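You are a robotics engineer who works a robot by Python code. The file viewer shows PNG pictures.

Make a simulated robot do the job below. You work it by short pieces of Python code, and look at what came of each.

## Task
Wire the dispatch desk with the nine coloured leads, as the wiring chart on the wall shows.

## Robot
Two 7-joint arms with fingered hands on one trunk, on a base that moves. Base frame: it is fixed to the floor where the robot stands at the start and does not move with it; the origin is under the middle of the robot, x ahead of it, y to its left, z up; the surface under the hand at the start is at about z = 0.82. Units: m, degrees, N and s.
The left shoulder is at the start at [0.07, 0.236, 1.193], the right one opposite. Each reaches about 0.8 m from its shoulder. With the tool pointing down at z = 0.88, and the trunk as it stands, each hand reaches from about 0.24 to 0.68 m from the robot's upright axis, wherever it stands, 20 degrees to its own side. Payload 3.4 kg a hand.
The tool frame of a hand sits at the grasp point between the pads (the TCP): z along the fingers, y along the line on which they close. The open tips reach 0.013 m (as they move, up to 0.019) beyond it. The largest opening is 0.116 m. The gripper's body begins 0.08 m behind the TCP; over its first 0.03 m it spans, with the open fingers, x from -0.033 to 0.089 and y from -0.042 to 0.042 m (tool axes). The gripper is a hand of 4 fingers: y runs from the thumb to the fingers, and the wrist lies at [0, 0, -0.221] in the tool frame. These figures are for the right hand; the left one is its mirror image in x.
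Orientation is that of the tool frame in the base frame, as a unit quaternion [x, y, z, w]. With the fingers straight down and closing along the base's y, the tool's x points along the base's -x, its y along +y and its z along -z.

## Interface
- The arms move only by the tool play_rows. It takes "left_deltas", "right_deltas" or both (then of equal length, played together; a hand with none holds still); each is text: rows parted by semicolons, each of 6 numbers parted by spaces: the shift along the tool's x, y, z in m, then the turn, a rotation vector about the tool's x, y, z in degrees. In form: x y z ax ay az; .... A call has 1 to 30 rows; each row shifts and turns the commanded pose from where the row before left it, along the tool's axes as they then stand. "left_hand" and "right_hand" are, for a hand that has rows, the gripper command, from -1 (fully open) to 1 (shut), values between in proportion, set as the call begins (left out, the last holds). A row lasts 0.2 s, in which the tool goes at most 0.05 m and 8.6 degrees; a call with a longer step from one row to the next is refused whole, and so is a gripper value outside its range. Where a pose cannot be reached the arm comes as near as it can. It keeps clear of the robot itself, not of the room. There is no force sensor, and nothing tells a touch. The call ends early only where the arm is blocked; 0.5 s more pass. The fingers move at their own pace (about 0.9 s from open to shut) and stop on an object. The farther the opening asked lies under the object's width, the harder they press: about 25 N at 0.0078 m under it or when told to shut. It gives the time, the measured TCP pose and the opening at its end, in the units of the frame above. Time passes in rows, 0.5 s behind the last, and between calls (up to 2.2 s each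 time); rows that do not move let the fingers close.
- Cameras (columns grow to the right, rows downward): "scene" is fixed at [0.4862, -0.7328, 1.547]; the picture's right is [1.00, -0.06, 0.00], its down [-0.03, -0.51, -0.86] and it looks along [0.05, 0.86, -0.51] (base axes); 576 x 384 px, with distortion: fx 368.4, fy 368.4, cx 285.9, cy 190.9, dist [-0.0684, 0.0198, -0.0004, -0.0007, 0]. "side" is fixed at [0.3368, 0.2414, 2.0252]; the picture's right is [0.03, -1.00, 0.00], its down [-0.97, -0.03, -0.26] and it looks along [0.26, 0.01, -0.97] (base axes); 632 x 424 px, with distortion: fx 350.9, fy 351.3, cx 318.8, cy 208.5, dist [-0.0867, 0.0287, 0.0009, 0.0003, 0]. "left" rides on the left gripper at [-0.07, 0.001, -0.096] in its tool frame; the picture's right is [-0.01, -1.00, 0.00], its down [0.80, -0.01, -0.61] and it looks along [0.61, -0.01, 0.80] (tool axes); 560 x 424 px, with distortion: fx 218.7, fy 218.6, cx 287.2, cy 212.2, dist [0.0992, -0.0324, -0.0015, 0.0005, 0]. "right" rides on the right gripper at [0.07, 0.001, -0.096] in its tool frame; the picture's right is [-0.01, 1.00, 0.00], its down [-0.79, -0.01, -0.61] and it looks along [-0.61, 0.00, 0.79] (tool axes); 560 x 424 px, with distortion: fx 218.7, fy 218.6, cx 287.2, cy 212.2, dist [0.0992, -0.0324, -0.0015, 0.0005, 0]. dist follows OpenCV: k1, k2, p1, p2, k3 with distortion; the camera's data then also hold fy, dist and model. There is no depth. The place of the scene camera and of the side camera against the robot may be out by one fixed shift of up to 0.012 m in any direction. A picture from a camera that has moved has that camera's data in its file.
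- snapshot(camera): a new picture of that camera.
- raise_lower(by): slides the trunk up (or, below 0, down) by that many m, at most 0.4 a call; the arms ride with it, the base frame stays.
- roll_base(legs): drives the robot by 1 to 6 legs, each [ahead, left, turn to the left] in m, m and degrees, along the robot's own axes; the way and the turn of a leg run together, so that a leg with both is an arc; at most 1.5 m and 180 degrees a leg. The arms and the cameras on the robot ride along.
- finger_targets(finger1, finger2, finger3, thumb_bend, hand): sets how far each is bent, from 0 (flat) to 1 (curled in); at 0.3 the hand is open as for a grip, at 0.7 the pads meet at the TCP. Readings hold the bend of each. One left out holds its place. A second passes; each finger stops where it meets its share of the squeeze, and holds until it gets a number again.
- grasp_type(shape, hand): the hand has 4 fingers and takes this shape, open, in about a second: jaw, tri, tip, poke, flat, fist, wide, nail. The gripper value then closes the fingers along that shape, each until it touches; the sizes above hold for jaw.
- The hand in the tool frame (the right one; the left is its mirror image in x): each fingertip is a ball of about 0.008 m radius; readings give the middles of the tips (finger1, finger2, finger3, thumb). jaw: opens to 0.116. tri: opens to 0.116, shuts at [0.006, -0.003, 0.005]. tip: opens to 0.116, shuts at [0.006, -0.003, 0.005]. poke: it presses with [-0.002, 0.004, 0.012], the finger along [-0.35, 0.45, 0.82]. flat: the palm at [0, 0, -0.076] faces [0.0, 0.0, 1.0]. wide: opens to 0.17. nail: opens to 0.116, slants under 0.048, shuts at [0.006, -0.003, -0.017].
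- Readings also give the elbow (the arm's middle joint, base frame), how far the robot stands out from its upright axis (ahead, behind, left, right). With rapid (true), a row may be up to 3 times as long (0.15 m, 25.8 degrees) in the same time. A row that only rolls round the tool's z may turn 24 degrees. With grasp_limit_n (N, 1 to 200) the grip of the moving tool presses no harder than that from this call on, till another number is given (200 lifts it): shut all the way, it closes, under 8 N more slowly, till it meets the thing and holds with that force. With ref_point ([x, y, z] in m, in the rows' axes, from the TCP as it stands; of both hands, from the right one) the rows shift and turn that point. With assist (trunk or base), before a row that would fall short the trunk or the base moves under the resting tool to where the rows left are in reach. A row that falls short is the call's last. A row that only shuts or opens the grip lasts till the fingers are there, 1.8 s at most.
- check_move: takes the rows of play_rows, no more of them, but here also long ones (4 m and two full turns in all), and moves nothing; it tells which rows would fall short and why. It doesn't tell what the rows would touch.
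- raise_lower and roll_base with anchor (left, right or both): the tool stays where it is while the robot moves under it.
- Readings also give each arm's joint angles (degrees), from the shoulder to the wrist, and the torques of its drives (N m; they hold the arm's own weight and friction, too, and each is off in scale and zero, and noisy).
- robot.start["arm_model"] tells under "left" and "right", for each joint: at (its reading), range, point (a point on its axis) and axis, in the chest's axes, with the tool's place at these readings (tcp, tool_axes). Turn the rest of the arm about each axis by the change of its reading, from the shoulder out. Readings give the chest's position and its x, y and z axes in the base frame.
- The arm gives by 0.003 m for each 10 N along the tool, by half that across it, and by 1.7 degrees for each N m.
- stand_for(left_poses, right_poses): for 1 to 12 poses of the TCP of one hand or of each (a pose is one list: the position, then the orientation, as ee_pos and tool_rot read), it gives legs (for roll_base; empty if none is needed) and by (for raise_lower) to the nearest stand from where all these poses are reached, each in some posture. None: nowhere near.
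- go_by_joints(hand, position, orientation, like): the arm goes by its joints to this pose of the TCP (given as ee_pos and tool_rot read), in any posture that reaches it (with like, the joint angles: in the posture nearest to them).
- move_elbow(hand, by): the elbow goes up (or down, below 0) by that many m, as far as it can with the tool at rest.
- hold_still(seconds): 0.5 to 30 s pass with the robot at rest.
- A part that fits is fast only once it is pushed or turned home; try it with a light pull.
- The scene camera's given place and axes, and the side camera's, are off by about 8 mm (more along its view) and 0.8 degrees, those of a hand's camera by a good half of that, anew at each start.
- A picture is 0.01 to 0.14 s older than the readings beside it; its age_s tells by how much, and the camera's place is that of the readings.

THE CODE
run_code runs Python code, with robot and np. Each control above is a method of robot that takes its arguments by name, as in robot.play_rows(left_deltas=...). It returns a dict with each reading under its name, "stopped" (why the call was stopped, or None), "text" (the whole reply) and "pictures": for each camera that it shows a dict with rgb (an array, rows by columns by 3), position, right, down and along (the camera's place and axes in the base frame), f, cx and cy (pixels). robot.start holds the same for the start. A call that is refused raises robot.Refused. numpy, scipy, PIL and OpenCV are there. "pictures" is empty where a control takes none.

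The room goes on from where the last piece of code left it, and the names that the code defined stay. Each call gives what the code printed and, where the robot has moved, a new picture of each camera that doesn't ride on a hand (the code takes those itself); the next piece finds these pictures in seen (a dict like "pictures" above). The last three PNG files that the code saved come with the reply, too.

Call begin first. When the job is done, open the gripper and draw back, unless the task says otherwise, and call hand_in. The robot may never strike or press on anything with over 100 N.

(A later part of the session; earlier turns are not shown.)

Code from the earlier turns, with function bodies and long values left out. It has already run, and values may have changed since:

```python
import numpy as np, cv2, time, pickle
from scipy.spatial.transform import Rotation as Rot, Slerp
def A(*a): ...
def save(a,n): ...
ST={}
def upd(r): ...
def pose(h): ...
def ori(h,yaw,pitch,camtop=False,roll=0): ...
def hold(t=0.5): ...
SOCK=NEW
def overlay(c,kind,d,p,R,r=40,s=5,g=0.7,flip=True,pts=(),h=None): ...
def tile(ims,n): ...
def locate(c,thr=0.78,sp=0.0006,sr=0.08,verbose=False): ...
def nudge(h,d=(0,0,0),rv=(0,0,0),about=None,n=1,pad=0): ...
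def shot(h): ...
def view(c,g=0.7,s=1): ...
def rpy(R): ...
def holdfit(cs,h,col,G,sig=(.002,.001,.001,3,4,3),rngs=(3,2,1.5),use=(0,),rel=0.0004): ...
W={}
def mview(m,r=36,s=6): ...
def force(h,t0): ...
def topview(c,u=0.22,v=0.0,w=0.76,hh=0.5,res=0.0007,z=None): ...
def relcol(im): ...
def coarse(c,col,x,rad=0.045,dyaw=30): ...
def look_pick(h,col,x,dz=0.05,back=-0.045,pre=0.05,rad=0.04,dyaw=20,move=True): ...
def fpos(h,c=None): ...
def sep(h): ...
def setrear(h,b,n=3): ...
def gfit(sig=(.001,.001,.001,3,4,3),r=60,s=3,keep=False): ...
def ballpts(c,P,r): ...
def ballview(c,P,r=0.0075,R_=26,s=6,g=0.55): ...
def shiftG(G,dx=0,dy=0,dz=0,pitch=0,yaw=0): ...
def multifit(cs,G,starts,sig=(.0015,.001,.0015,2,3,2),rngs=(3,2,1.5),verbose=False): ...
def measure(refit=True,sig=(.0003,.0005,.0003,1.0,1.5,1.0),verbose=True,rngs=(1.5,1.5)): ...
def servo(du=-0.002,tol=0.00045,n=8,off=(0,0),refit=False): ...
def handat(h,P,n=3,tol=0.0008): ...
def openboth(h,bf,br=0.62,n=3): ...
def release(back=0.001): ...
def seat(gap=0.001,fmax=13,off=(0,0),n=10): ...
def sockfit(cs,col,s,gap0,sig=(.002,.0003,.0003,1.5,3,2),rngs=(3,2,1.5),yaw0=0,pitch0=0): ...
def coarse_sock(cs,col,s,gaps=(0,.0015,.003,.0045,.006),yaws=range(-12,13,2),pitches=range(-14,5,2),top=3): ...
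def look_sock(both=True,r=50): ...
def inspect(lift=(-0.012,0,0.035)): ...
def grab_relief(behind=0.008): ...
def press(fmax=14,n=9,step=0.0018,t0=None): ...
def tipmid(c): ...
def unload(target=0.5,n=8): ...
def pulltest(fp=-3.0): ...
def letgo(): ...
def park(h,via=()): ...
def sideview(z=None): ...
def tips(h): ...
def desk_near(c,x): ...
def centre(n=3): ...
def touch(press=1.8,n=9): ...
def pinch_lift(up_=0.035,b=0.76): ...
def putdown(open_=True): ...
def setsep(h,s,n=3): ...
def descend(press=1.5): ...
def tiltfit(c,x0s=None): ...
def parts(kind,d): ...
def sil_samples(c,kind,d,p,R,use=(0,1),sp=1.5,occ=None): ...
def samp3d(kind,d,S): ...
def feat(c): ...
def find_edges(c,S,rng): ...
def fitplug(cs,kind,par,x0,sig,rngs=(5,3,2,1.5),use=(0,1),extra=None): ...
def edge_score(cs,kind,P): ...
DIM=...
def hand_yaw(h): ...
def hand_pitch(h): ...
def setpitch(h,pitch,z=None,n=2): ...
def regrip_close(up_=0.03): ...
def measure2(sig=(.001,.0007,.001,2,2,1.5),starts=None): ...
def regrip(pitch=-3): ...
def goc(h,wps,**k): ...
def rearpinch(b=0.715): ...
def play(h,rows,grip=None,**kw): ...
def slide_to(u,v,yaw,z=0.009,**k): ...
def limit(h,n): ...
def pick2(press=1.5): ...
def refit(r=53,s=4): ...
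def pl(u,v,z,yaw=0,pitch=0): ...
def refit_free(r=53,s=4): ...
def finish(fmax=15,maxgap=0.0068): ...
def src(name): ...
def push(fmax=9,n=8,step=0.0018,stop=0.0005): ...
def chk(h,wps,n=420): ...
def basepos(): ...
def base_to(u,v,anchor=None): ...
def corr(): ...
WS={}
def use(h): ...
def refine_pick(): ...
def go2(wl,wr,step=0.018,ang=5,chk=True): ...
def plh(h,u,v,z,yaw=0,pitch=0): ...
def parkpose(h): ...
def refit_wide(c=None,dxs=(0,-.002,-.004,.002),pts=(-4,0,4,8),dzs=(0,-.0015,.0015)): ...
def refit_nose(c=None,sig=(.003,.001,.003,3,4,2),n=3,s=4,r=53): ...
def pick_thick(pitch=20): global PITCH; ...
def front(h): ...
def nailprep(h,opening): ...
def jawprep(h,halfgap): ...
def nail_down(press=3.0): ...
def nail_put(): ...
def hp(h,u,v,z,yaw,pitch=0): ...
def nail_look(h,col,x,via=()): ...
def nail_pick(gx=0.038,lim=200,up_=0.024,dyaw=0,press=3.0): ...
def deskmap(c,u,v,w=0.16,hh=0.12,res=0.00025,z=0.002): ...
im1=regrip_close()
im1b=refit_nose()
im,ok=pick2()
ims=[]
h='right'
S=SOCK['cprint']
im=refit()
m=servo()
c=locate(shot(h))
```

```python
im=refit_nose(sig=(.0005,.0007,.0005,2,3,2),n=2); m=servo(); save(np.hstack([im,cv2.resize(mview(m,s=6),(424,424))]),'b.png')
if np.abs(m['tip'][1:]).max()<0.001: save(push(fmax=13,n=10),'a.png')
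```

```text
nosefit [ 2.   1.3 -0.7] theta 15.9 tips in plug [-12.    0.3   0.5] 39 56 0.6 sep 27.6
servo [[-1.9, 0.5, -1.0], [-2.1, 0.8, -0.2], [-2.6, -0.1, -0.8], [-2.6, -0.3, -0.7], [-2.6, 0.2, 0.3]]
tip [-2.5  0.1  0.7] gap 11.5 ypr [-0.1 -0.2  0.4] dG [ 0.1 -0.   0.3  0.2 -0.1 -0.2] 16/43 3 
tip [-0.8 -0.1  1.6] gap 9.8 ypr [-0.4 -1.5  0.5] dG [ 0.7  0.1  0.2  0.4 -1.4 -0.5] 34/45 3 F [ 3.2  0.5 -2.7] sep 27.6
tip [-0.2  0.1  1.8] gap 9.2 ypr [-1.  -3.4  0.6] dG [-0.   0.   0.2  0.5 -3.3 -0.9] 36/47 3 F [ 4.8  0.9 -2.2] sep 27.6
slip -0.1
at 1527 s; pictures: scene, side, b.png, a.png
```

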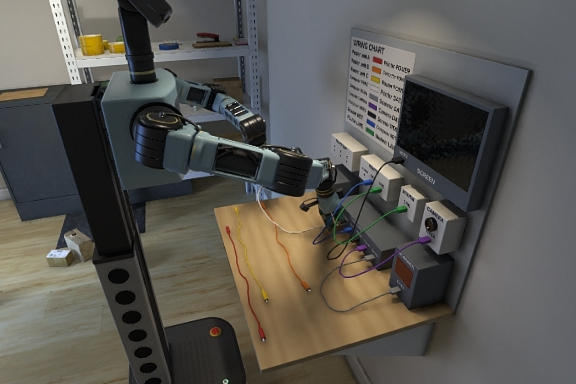

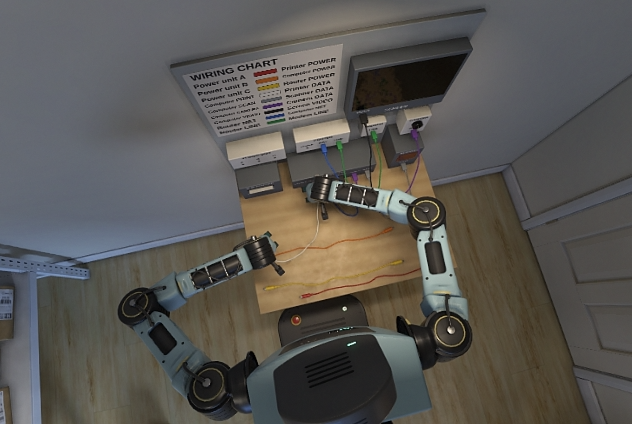

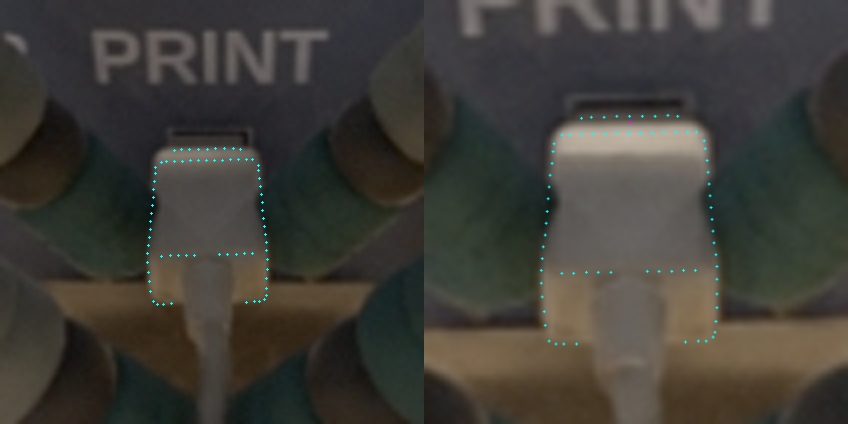

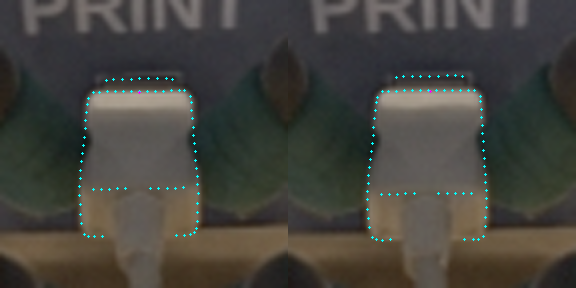

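```python
nudge(h,(-0.005,0,-0.001),n=2,pad=1); hold()
im=refit_wide(dxs=(0,.0015),pts=(-6,-3,0,3),dzs=(0,.001)); m=servo(); save(np.hstack([im,cv2.resize(mview(m,s=6),(424,424))]),'b.png')
```

```text
wide 0.78 [0.4 4.1 1.4] theta 20.1 tips in plug [-12.1   0.2   1.4] 36 43
servo [[-2.5, 1.5, -3.8], [-2.6, 0.3, -0.8], [-2.2, -0.0, -1.4], [-1.8, -0.3, -0.3]]
tip [-1.6 -0.4 -0.4] gap 10.6 ypr [ 0.6  1.2 -0.1] dG [ 0.2 -0.1  0.3 -0.2  0.9  0.1] 15/39 3
at 1531 s; pictures: scene, side, b.png
```

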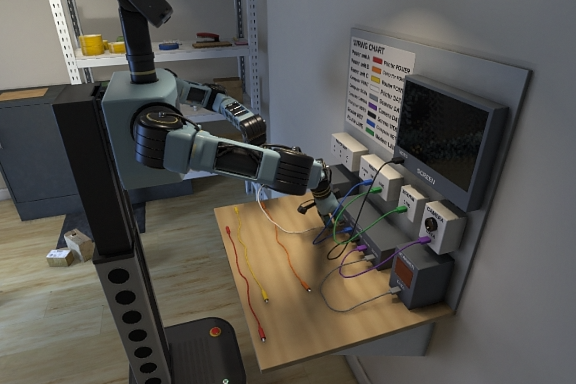

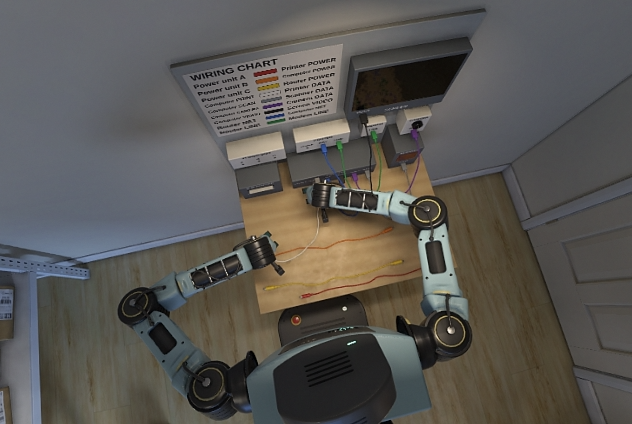

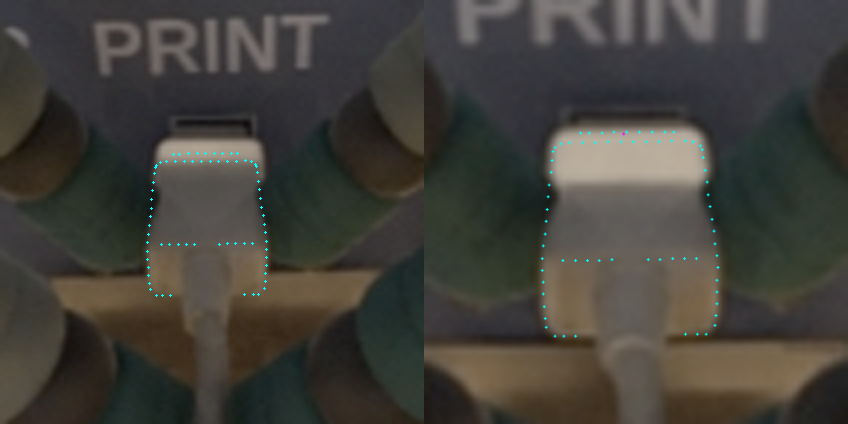

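```python
nudge(h,(-0.02,0,0),n=3,pad=1); hold(); c=shot(h)
G0=W['G']; out=[]
for pt in(-11,-9,-7,-5):
    G,q,P=holdfit([c],h,'white',shiftG(G0,pitch=pt,dz=0.0018),sig=(.0007,.001,.001,3,2,2),rngs=(2,1.5,1.5))
    sc=edge_score([c],'usb',P); print('theta %.1f'%np.degrees(np.arcsin(G[1][2,0])),rpy(P[0][1]),(((c['tips'][1:3].mean(0)-G[0])@G[1])*1e3).round(1),q['good'],q['n'],round(sc,2)); out.append((sc,G,P))
save(np.hstack([overlay(c,'usb',DIM['usb'],*o_[2][0][:2],r=32,s=6) for o_ in out]),'a.png')
```

```text
theta 7.4 [ -0.3 -12.5   1.2] [-12.4   0.3  -1.9] 22 45 0.5
theta 14.3 [-0.6 -5.6 -0.5] [-12.4   0.4  -0.3] 33 44 0.77
theta 14.8 [-0.6 -5.1 -0.4] [-12.3   0.4  -0.4] 35 44 0.79
theta 15.2 [-0.5 -4.7 -0.4] [-12.2   0.4  -0.5] 36 44 0.8
at 1533 s; pictures: scene, side, a.png
```

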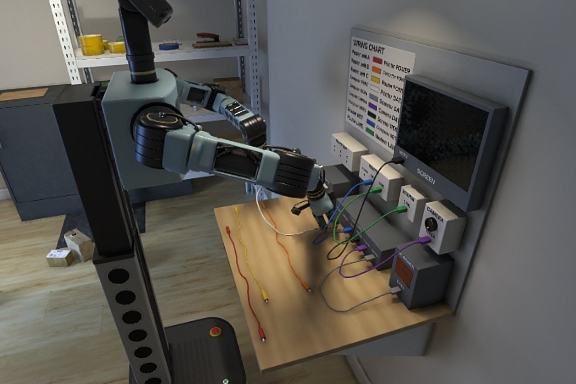

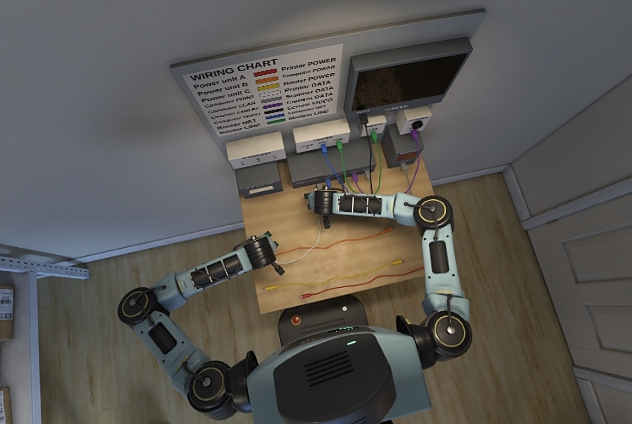

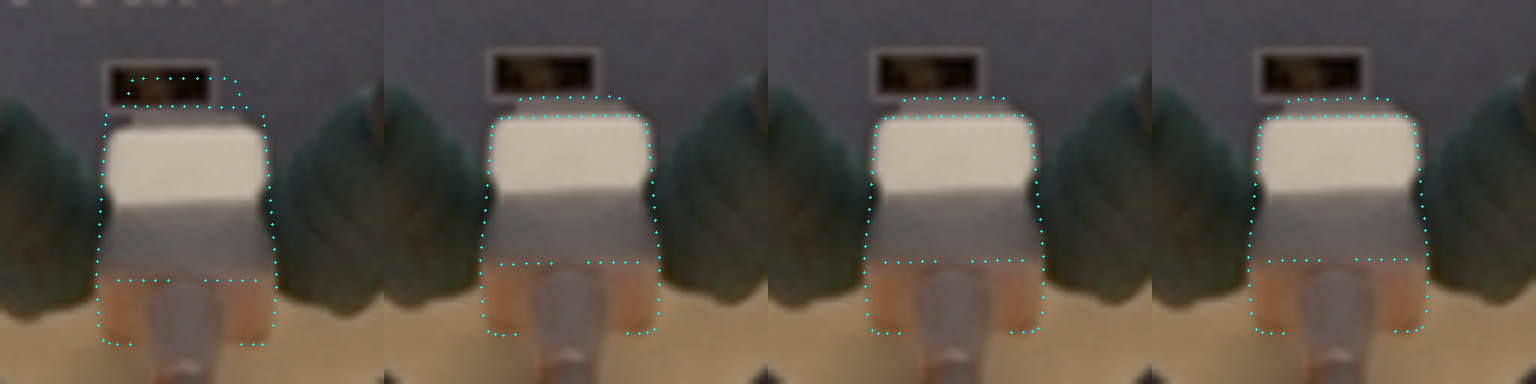

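```python
W['G']=out[3][1]; m=servo(off=(0,-0.0004),n=10); m0=measure(refit=False); save(np.hstack([mview(m0,s=6),mview(m,s=6)]),'b.png')
if np.abs(m0['tip'][1:]-A(0,-0.0004)).max()<0.0008: save(push(fmax=13,n=10),'a.png')
```

```text
servo [[-22.4, -3.1, 4.9], [-5.5, 1.2, -0.2], [-2.3, -0.2, -0.3]]
tip [-2.5 -0.3  0.1] gap 11.5 ypr [-0.2 -1.3 -0.1] dG [-0.1  0.  -0.1 -0.1 -1.2 -0.2] 37/43 3 
tip [-2.4 -0.2 -0.3] gap 11.4 ypr [-0.1 -0.1 -0. ] dG None None/None 3 
tip [-2.2 -0.2  1.9] gap 11.2 ypr [-0.5 -2.7 -0.2] dG [-0.5  0.1  0.1 -0.  -2.6 -0.4] 28/43 3 F [1.2 0.4 0.4] sep 27.6
tip [-0.3  0.1  1.2] gap 9.3 ypr [-0.2 -2.3 -0.1] dG [ 0.1 -0.   0.1  0.1 -2.1 -0.2] 30/43 3 F [ 4.   1.  -1.6] sep 27.6
tip [0.4 0.1 0.9] gap 8.6 ypr [-0.5 -3.8 -0.2] dG [-0.2  0.1  0.1  0.  -3.7 -0.5] 33/46 3 F [ 7.5  0.5 -2. ] sep 27.6
slip -0.3
at 1536 s; pictures: scene, side, b.png, a.png
```

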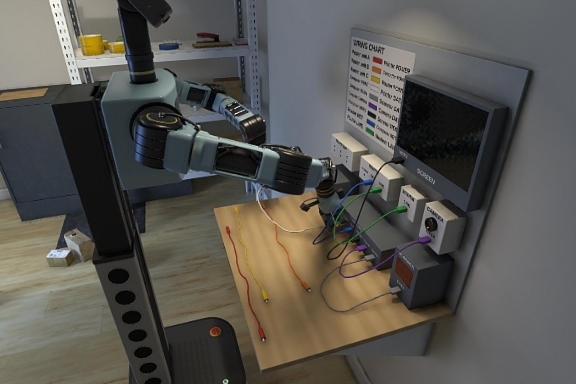

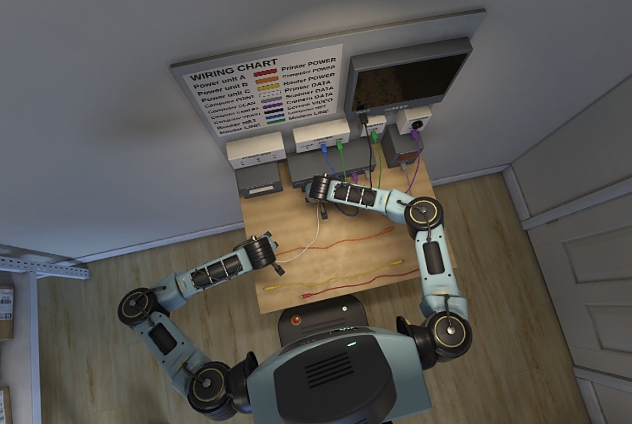

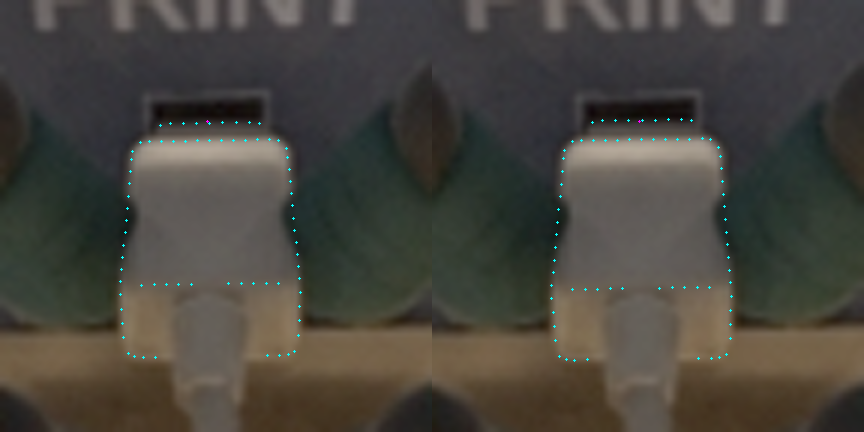

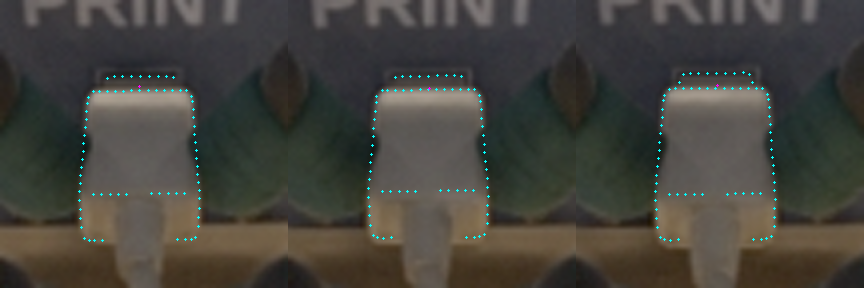

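```python
ims=[]; t00=W['t0'].copy()
for d in [(0,0,-0.0008),(0.0008,0,-0.0006),(0.0012,0,0)]:
    nudge(h,d,pad=1); m=measure(sig=(.0015,.0005,.0004,1.5,2,1.5),rngs=(2,1.5)); ims.append(mview(m,s=6)); print('   hand',((fpos(h,m['c'])-S)*1e3).round(1))
    if force(h,t00)[0]>9.5: break
save(np.hstack(ims),'a.png')
```

```text
tip [0.  0.  1.4] gap 8.9 ypr [-0.7 -5.2 -0.2] dG [-0.4 -0.   0.1 -0.1 -1.4 -0.2] 28/45 3 F [ 7.4  0.3 -2.2] sep 27.6
   hand [-20.3   0.3  -3. ]
tip [0.6 0.1 0.9] gap 8.4 ypr [-0.7 -5.8 -0.2] dG [-0.2  0.1  0.1 -0.1 -1.9 -0.2] 31/44 2 F [ 9.1  0.4 -2.9] sep 27.6
   hand [-19.9   0.3  -3.7]
tip [0.5 0.1 1.2] gap 8.5 ypr [-1.  -6.3 -0. ] dG [-0.8 -0.2  0.1  0.1 -2.6 -0.4] 35/45 2 F [10.2  0.7 -1.8] sep 27.6
   hand [-19.4   0.6  -3.7]
at 1538 s; pictures: scene, side, a.png
```

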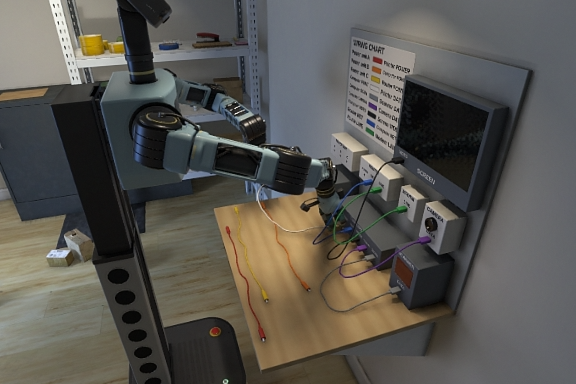

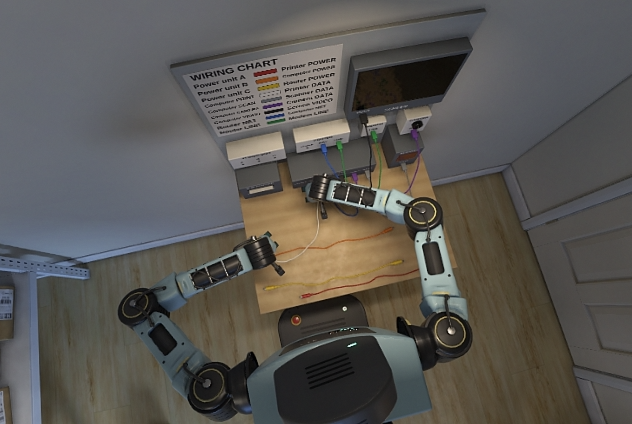

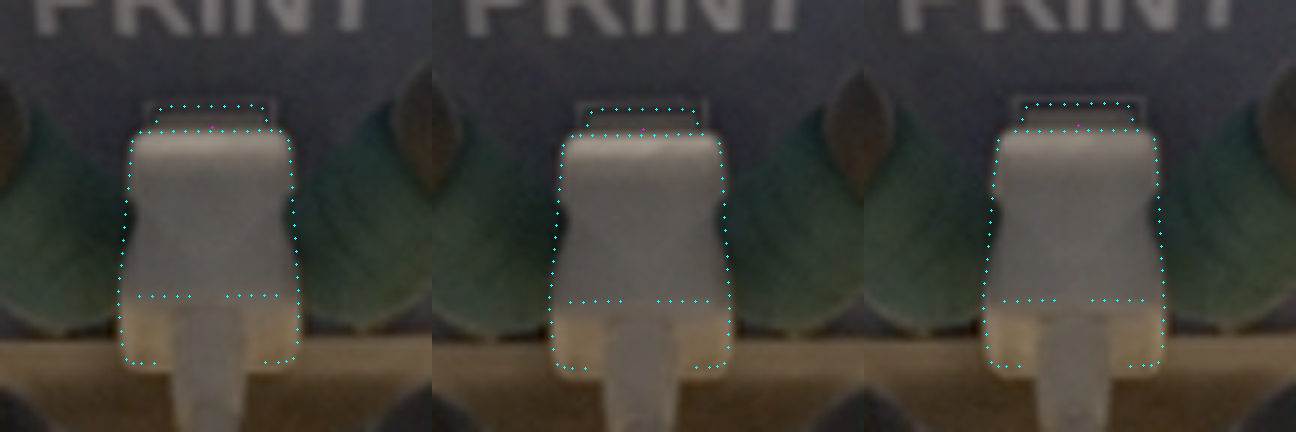

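```python
nudge(h,(-0.004,0,0.002),n=2,pad=1); nudge(h,(-0.016,0,0.001),n=3,pad=1); hold(); print(sep(h))
c=shot(h); G0=out[3][1]; o2=[]
for pt in(-9,-6,-3,0):
    G,q,P=holdfit([c],h,'white',shiftG(G0,pitch=pt),sig=(.001,.001,.0007,3,2,2),rngs=(2,1.5,1.5))
    sc=edge_score([c],'usb',P); print('theta %.1f'%np.degrees(np.arcsin(G[1][2,0])),rpy(P[0][1]),(((c['tips'][1:3].mean(0)-G[0])@G[1])*1e3).round(1),q['good'],q['n'],round(sc,2)); o2.append((sc,G,P))
save(np.hstack([overlay(c,'usb',DIM['usb'],*o_[2][0][:2],r=32,s=6) for o_ in o2]),'a.png')
for t in [(A(0.30,0.235,0.885),ori('left',-55,30)),(A(0.31,0.235,0.89),ori('left',-65,35))]:
    chk('left',[plh('left',0.26,0.28,0.92,0),t],300)
```

```text
0.027604528613979263
theta 6.6 [-0.4 -8.7  0.2] [-12.4   0.4  -1.3] 12 46 0.22
theta 10.6 [-0.9 -4.6  0.4] [-12.    0.6  -0.5] 30 45 0.63
theta 11.9 [-0.8 -3.4  0.1] [-12.    0.5  -0.6] 32 45 0.64
theta 14.0 [-0.9 -1.3 -0.1] [-12.3   0.5  -0.7] 31 43 0.63
left OK
left OK
at 1540 s; pictures: scene, side, a.png
```

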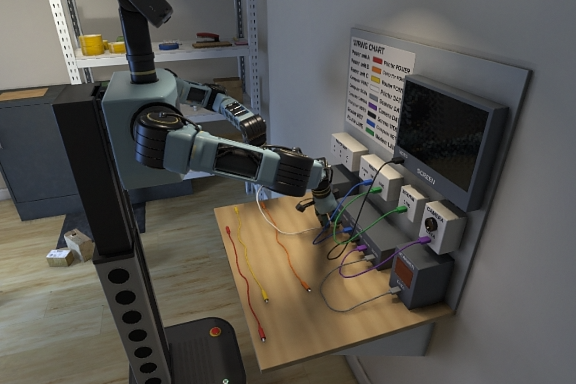

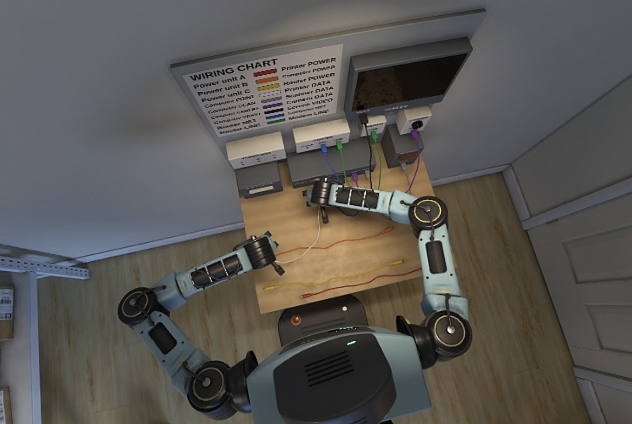

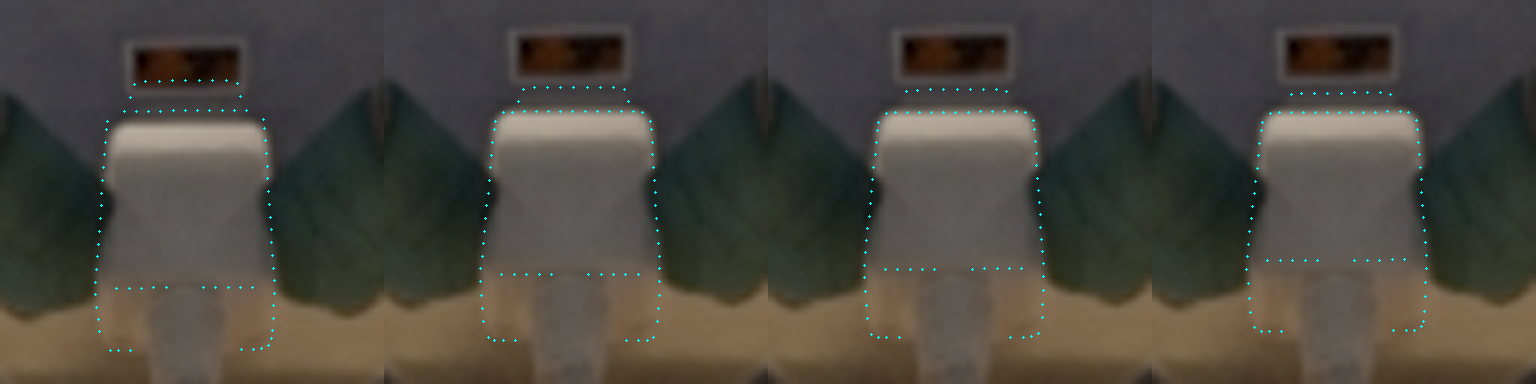

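```python
W['G']=o2[2][1]
goc(h,[pl(S[0]-0.022,S[1],S[2])],step=0.008); hold()
t=(A(0.315,0.225,0.878),ori('left',-60,10))
go2([plh('left',0.27,0.29,0.92,0),t],[None,None],step=0.015,ang=5)
im=measure2(sig=(.0015,.0007,.0015,2,2.5,1.5)); a,b=W['ab']; save(np.hstack([view(b),cv2.resize(im,(848,424))]),'a.png'); print(sep('left'))
```

```text
2view 0.82 tip [-11.3   1.7   0.8] [ 0.  -3.3 -0.2] change [ 2.3  0.1 -1.2] [-0.2 -3.1 -0.1] tips in plug [-14.3   0.4   1.4] ['ccam', 'cprint', 'pdata'] ['cpow', 'ppow']
0.02840651333761326
at 1546 s; pictures: scene, side, a.png
```

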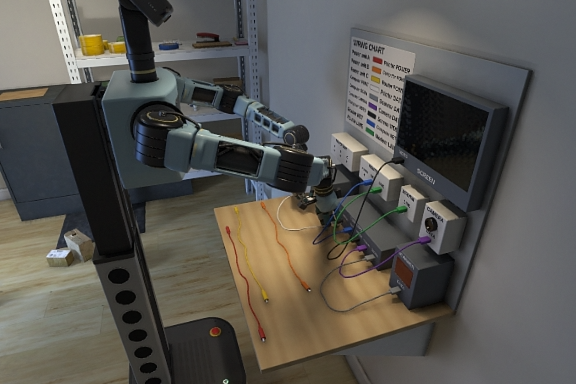

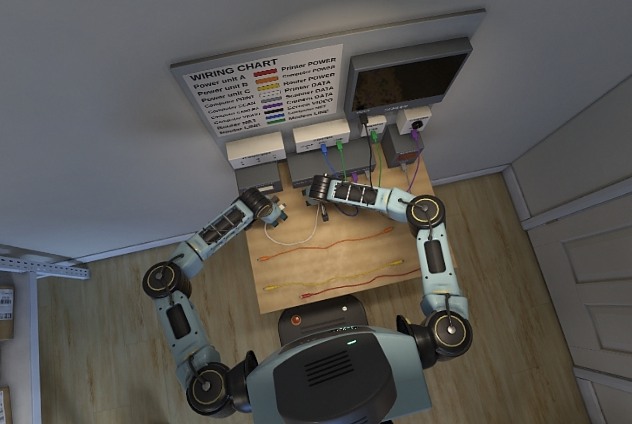

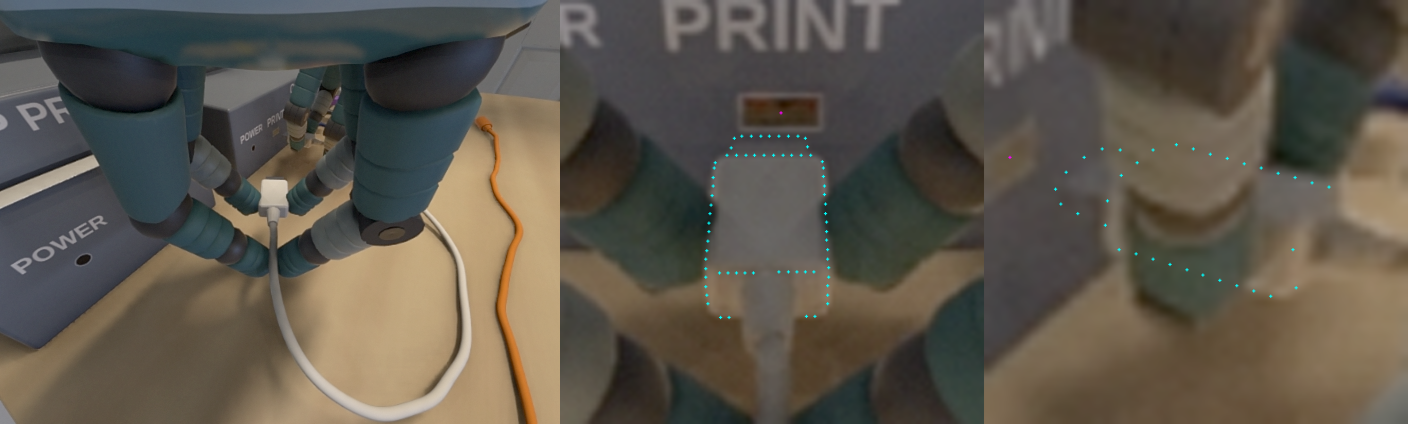

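```python
code='''
def push2(fmax=12,n=10,step=0.0018,mingap=0.002,slipstop=0.003):
    "straight push; the fingertips keep their place across the socket's axis"
    h=W['h']; S=SOCK[W['s']]; W['t0']=A(ST[h+'_joint torques']); ims=[]; s0=sep(h); G0=W['G']; m=measure(refit=False,verbose=False)
    P0=fpos(h,m['c']); g0=m['gap']; ref=P0-A(0,m['tip'][1],m['tip'][2]); e=np.zeros(3)
    for i in range(n):
        nudge(h,(step,e[1],e[2]),pad=1); m=measure(sig=(.0015,.0005,.0004,1.5,2,1.5),rngs=(3,2,1.5),verbose=False); ims.append(mview(m,s=4))
        P=fpos(h,m['c']); d=P-ref; F=force(h,W['t0']); hg=g0-(P[0]-P0[0])
        print('hand gap %.1f off'%(hg*1e3),(d[1:]*1e3).round(1),'fit gap %.1f'%(m['gap']*1e3),'tip',(m['tip'][1:]*1e3).round(1),rpy(m['R']),'%d/%d'%(m['q']['good'],m['q']['n']),'F',F.round(1),'sep %.1f'%(sep(h)*1e3))
        e=-0.6*d*(np.abs(d)>0.0005)
        if F[0]>fmax or sep(h)<s0-slipstop or hg<mingap: break
    return tile(ims,5) if len(ims)>5 else np.hstack(ims)
'''
open('lib50.py','w').write(code); exec(code)
m=servo(du=-0.003,n=10); im=measure2(sig=(.001,.0007,.001,2,2,1.5),starts=[dict()]); m=servo(n=8); save(im,'b.png')
save(push2(),'a.png')
```

```text
servo [[-11.3, 1.7, 0.8], [-3.4, -0.1, 0.5], [-3.4, -0.1, 0.5], [-2.7, 0.9, -0.1], [-3.0, -0.5, -0.9], [-3.6, 0.1, 0.2]]
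tip [-3.6  0.   0.2] gap 12.6 ypr [-0.1  0.3  0.4] dG [-0.   0.   0.   0.2  0.2 -0.1] 31/41 3 
2view 0.82 tip [-3.6 -0.   0.2] [-0.2  0.3  0.5] change [-0.  -0.1 -0.1] [-0.2  0.2  0.3] tips in plug [-14.2   0.4   1.4] ['ccam', 'cprint', 'pdata'] ['cpow', 'ppow']
servo [[-3.6, -0.0, 0.2], [-2.4, 0.2, 0.3]]
tip [-2.5  0.2  0.4] gap 11.5 ypr [-0.1  0.2  0.5] dG [-0.   0.   0.   0.  -0.1  0. ] 33/41 3 
hand gap 10.3 off [-0.4 -0.5] fit gap 10.4 tip [-0.4 -0.6] [-0.1  0.5  0.6] 32/41 F [-0.2  0.3  0.3] sep 27.6
hand gap 9.1 off [-0.1 -0.3] fit gap 9.2 tip [-0.  -0.5] [-0.1  0.7  0.6] 33/41 F [-0.5  0.2 -0.2] sep 27.6
hand gap 7.7 off [-0.  -0.4] fit gap 8.0 tip [0.2 1. ] [ 0.2 -2.4  0.5] 30/39 F [ 2.3  0.2 -0.1] sep 27.6
hand gap 6.2 off [-0.3 -0.8] fit gap 6.6 tip [-0.2  0.7] [-0.  -2.6  0.4] 23/40 F [ 5.  -0.4 -0.5] sep 27.6
hand gap 5.4 off [-0.3 -0.4] fit gap 6.4 tip [-0.2  1.4] [ 0.2 -3.2  0.5] 31/42 F [ 5.7 -0.3  0.1] sep 27.6
hand gap 4.4 off [-0.3  0.1] fit gap 5.4 tip [0.  1.4] [ 0.3 -2.1  0.3] 25/41 F [ 7.4 -0.7  1. ] sep 27.6
hand gap 3.7 off [-0.4 -0. ] fit gap 4.6 tip [-0.3  1.5] [-0.1 -2.7  0.6] 30/44 F [ 9.5 -0.3 -0.2] sep 27.6
hand gap -1.6 off [-0.1 -1. ] fit gap -0.9 tip [ 0.2 -1. ] [-0.2  0.2  0.2] 19/33 F [2.8 0.  0.4] sep 22.5
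at 1555 s; pictures: scene, side, b.png, a.png
```

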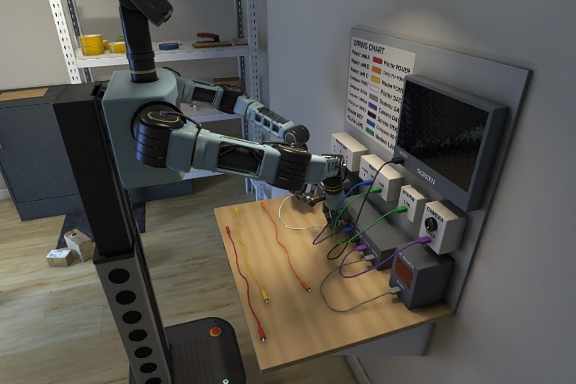

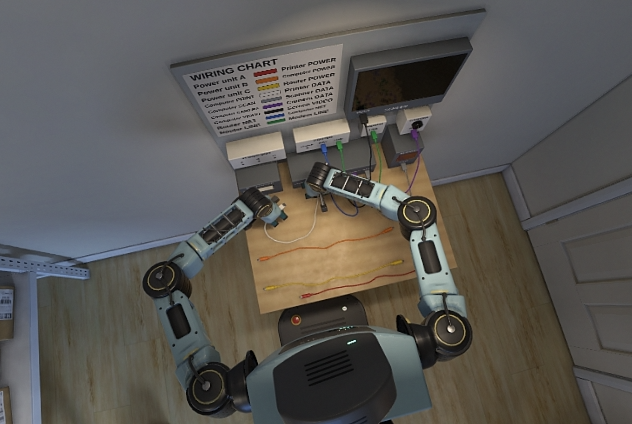

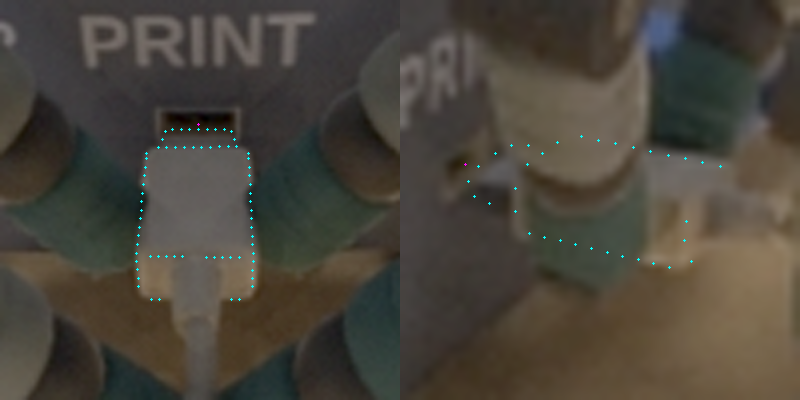

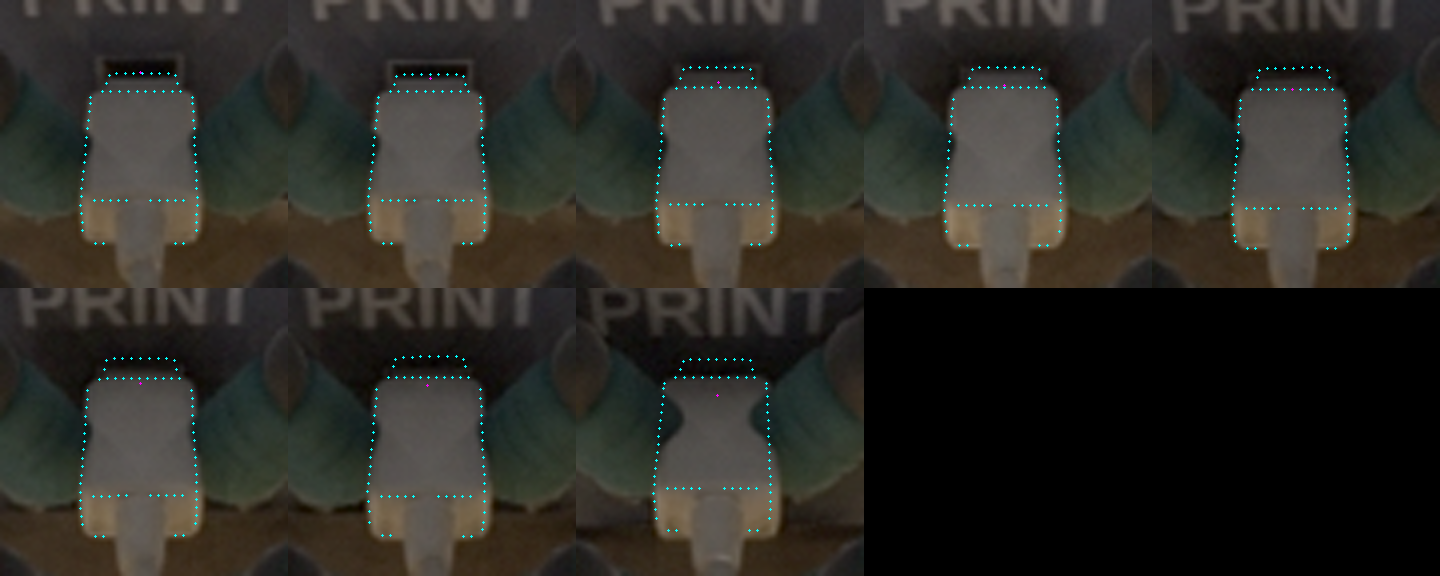

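```python
im,ok=finish(maxgap=0.0075); print(ok,'left sep',sep('left')); save(im,'a.png')
```

```text
in socket: gap 0.5 ypr [-0.2 -0.8  0. ] {'n': 70, 'good': 41, 'med': 0.13} 0.63
relief: tipmid [-35.5   0.3  -0.3] sep 17.9
centred: tipmid [-35.5   0.3  -0.3] sep 17.9
  press tipmid [-35.4   0.4  -0. ] F [ 1.  -0.1  1.1] sep 17.9
  press tipmid [-35.2   1.1   0.5] F [ 3.6  0.9 -0.2] sep 17.9
  press tipmid [-33.5   0.7   0.2] F [7.7 0.3 0.9] sep 17.9
  press tipmid [-33.2   0.6   0.3] F [9.4 0.7 1.4] sep 17.9
  press tipmid [-32.9   0.5  -0.2] F [11.1  0.4  1.9] sep 17.9
  press tipmid [-32.5   0.7  -0.3] F [17.4  0.9  0.6] sep 17.9
pull: u -34.2 -> -34.2 at F -6.2
pressed again: u -32.9 F 11.5
in socket: gap -0.6 ypr [ 0.6 -1.2  0.2] {'n': 57, 'good': 37, 'med': 0.16} 0.67
True left sep 0.02840651333761326
at 1579 s; pictures: scene, side, a.png
```

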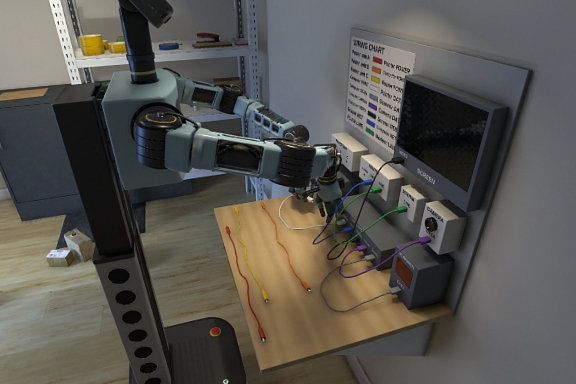

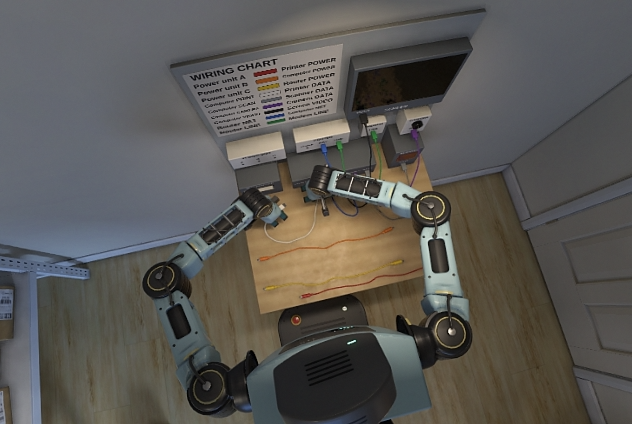

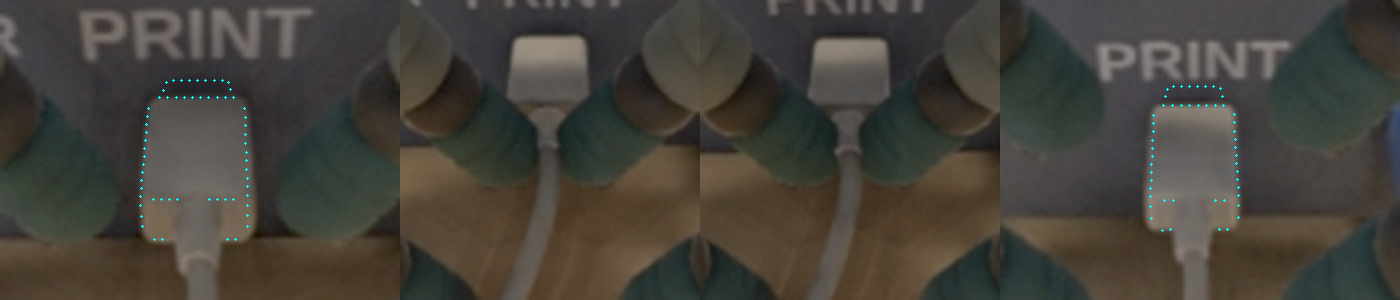

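```python
p,R=pose('right')
go2([plh('left',0.31,0.27,0.90,-15),plh('left',0.335,0.245,0.885,0)],[(p+A(-0.03,0.005,0.02),R),(A(0.27,0.06,0.95),ori('right',20,12))],step=0.015,ang=5)
use('left'); h='left'; W['s']='pdata'; S=SOCK['pdata']; im0=refit()
play('right',[np.zeros(6)],grip=None); upd(robot.grasp_type(shape='jaw',hand='right')); play('right',[np.zeros(6)],grip=-0.2)
go2([pl(S[0]-0.024,S[1],S[2]+0.001)],[(A(0.30,0.085,0.915),ori('right',58,22))],step=0.012,ang=5)
refit(); im=measure2(sig=(.0015,.0007,.0015,2,2.5,1.5)); a,b=W['ab']; save(np.hstack([view(b),cv2.resize(im,(848,424))]),'a.png'); save(view(a),'b.png')
```

```text
refit 0.79 [-2.5  1.2 -2.4] change [-2.3  1.  -2.2] sep 28.4 tips in plug [-15.4  -0.2  -0.4]
refit 0.73 [-2.1  1.  -1.8] change [-2.6  1.  -1.8] sep 28.4 tips in plug [-15.6  -0.7  -0.6]
2view 0.72 tip [-13.1   1.9   0.6] [-1.8 -0.9 -2.5] change [ 1.4  0.2 -0.7] [ 0.2 -1.9 -0.7] tips in plug [-17.   -0.8   0.6] ['cprint', 'pdata'] ['cnet', 'cpow']
at 1597 s; pictures: scene, side, a.png, b.png
```

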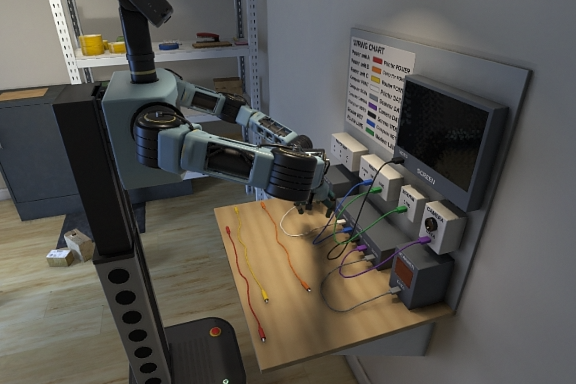

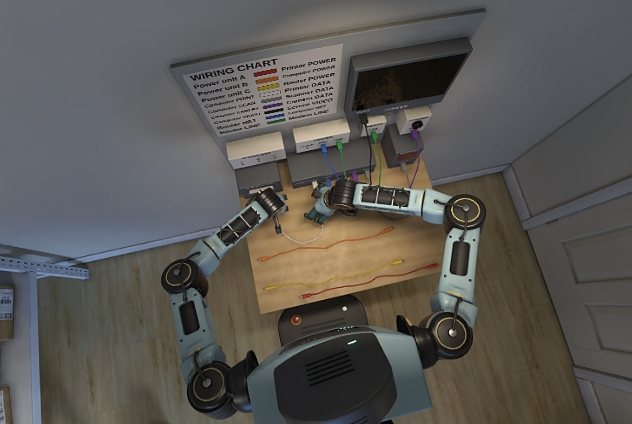

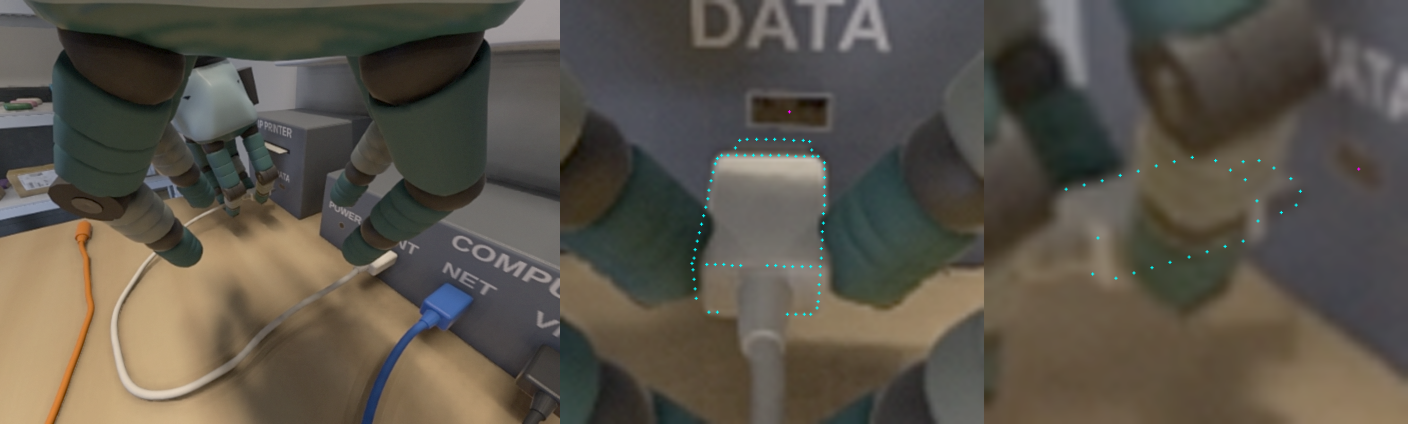

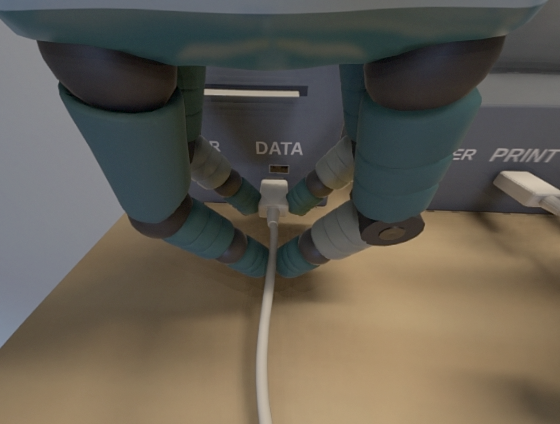

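```python
o2=[]
for yw in(0,3,5,7):
    G,q,P=holdfit([a,b],h,'white',shiftG(W['G'],yaw=yw,dy=-yw*0.00017),sig=(.0012,.0007,.0012,3,2,1.5),rngs=(1.5,1.5,1.2))
    sc=edge_score([a],'usb',P[:1]); print('theta %.1f'%np.degrees(np.arcsin(G[1][2,0])),rpy(P[0][1]),(((a['tips'][1:3].mean(0)-G[0])@G[1])*1e3).round(1),q['good'],q['n'],round(sc,2)); o2.append((sc,G,P))
save(np.hstack([overlay(a,'usb',DIM['usb'],*o_[2][0][:2],r=32,s=6) for o_ in o2]),'a.png')
```

```text
theta 12.1 [-2. -1. -3.] [-16.8  -0.8   0.5] 35 50 0.75
theta 11.8 [ 1.1 -1.3 -1.7] [-16.9  -0.2   0.7] 38 53 0.75
theta 11.6 [ 2.5 -1.5 -0.9] [-16.9   0.1   0.7] 36 52 0.75
theta 11.5 [ 4.6 -1.5 -0. ] [-16.8   0.6   0.7] 37 50 0.72
at 1597 s; pictures: a.png
```

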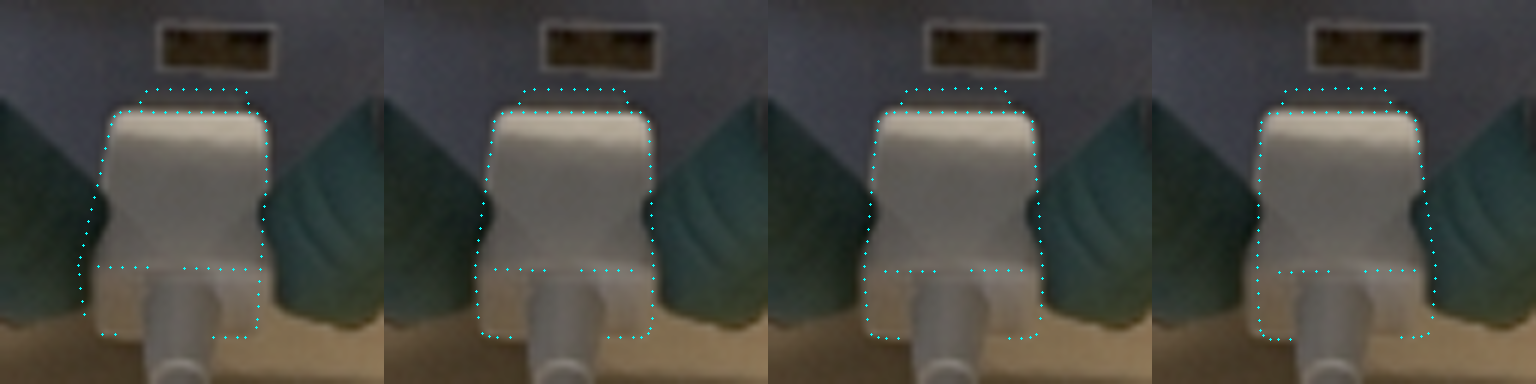

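```python
def meanG(a,b): return (a[0]+b[0])/2,a[1]@Rot.from_rotvec(Rot.from_matrix(a[1].T@b[1]).as_rotvec()/2).as_matrix()
W['G']=meanG(o2[1][1],o2[2][1]); m=servo(n=10); save(mview(measure(refit=False),s=6),'b.png')
save(push2(mingap=0.0035),'a.png')
```

```text
servo [[-13.2, 2.8, 0.8], [-4.8, -0.6, 0.0], [-2.4, 0.6, -0.4], [-2.1, -0.7, 0.1], [-1.9, -0.8, 0.3], [-1.4, 0.0, -0.3]]
tip [-1.5 -0.1  1.3] gap 10.5 ypr [-0.7 -3.   0.6] dG [-0.  -0.   0.1  0.3 -3.1 -0.3] 40/47 2 
tip [-1.4  0.1 -0.3] gap 10.4 ypr [-0.3  0.1  0.2] dG None None/None 2 
hand gap 9.4 off [0.6 0.2] fit gap 9.8 tip [0.2 1.8] [-1.1 -3.   1. ] 41/48 F [ 0.5 -0.1  2.2] sep 28.6
hand gap 8.4 off [ 1.  -1.1] fit gap 7.8 tip [0.6 0.1] [-0.9 -2.   0.9] 31/45 F [2.5 0.  1.4] sep 27.5
hand gap 7.2 off [-0.1 -0.7] fit gap 6.6 tip [-0.1  0.2] [-0.7 -1.4  0.5] 29/47 F [ 5.  -1.6  2.6] sep 28.4
hand gap 6.3 off [-0.2 -0. ] fit gap 7.5 tip [-0.   1.9] [-0.4 -3.7  0.4] 40/48 F [ 7.2 -2.2  1. ] sep 28.4
hand gap 4.6 off [-0.5 -0.1] fit gap 4.8 tip [-0.1  0.4] [-0.  -0.6  0.6] 32/48 F [11.1 -3.3 -0.2] sep 28.4
hand gap 3.7 off [-0.1 -0.3] fit gap 4.2 tip [-0.  0.] [-0.7 -0.4  0.3] 29/48 F [ 9.4 -1.8  2.7] sep 28.4
hand gap -1.4 off [-0.7 -0.2] fit gap 0.1 tip [-0.8 -1. ] [-0.1  1.5  0.3] 22/34 F [ 3.5 -1.2  0.9] sep 22.3
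at 1612 s; pictures: scene, side, b.png, a.png
```

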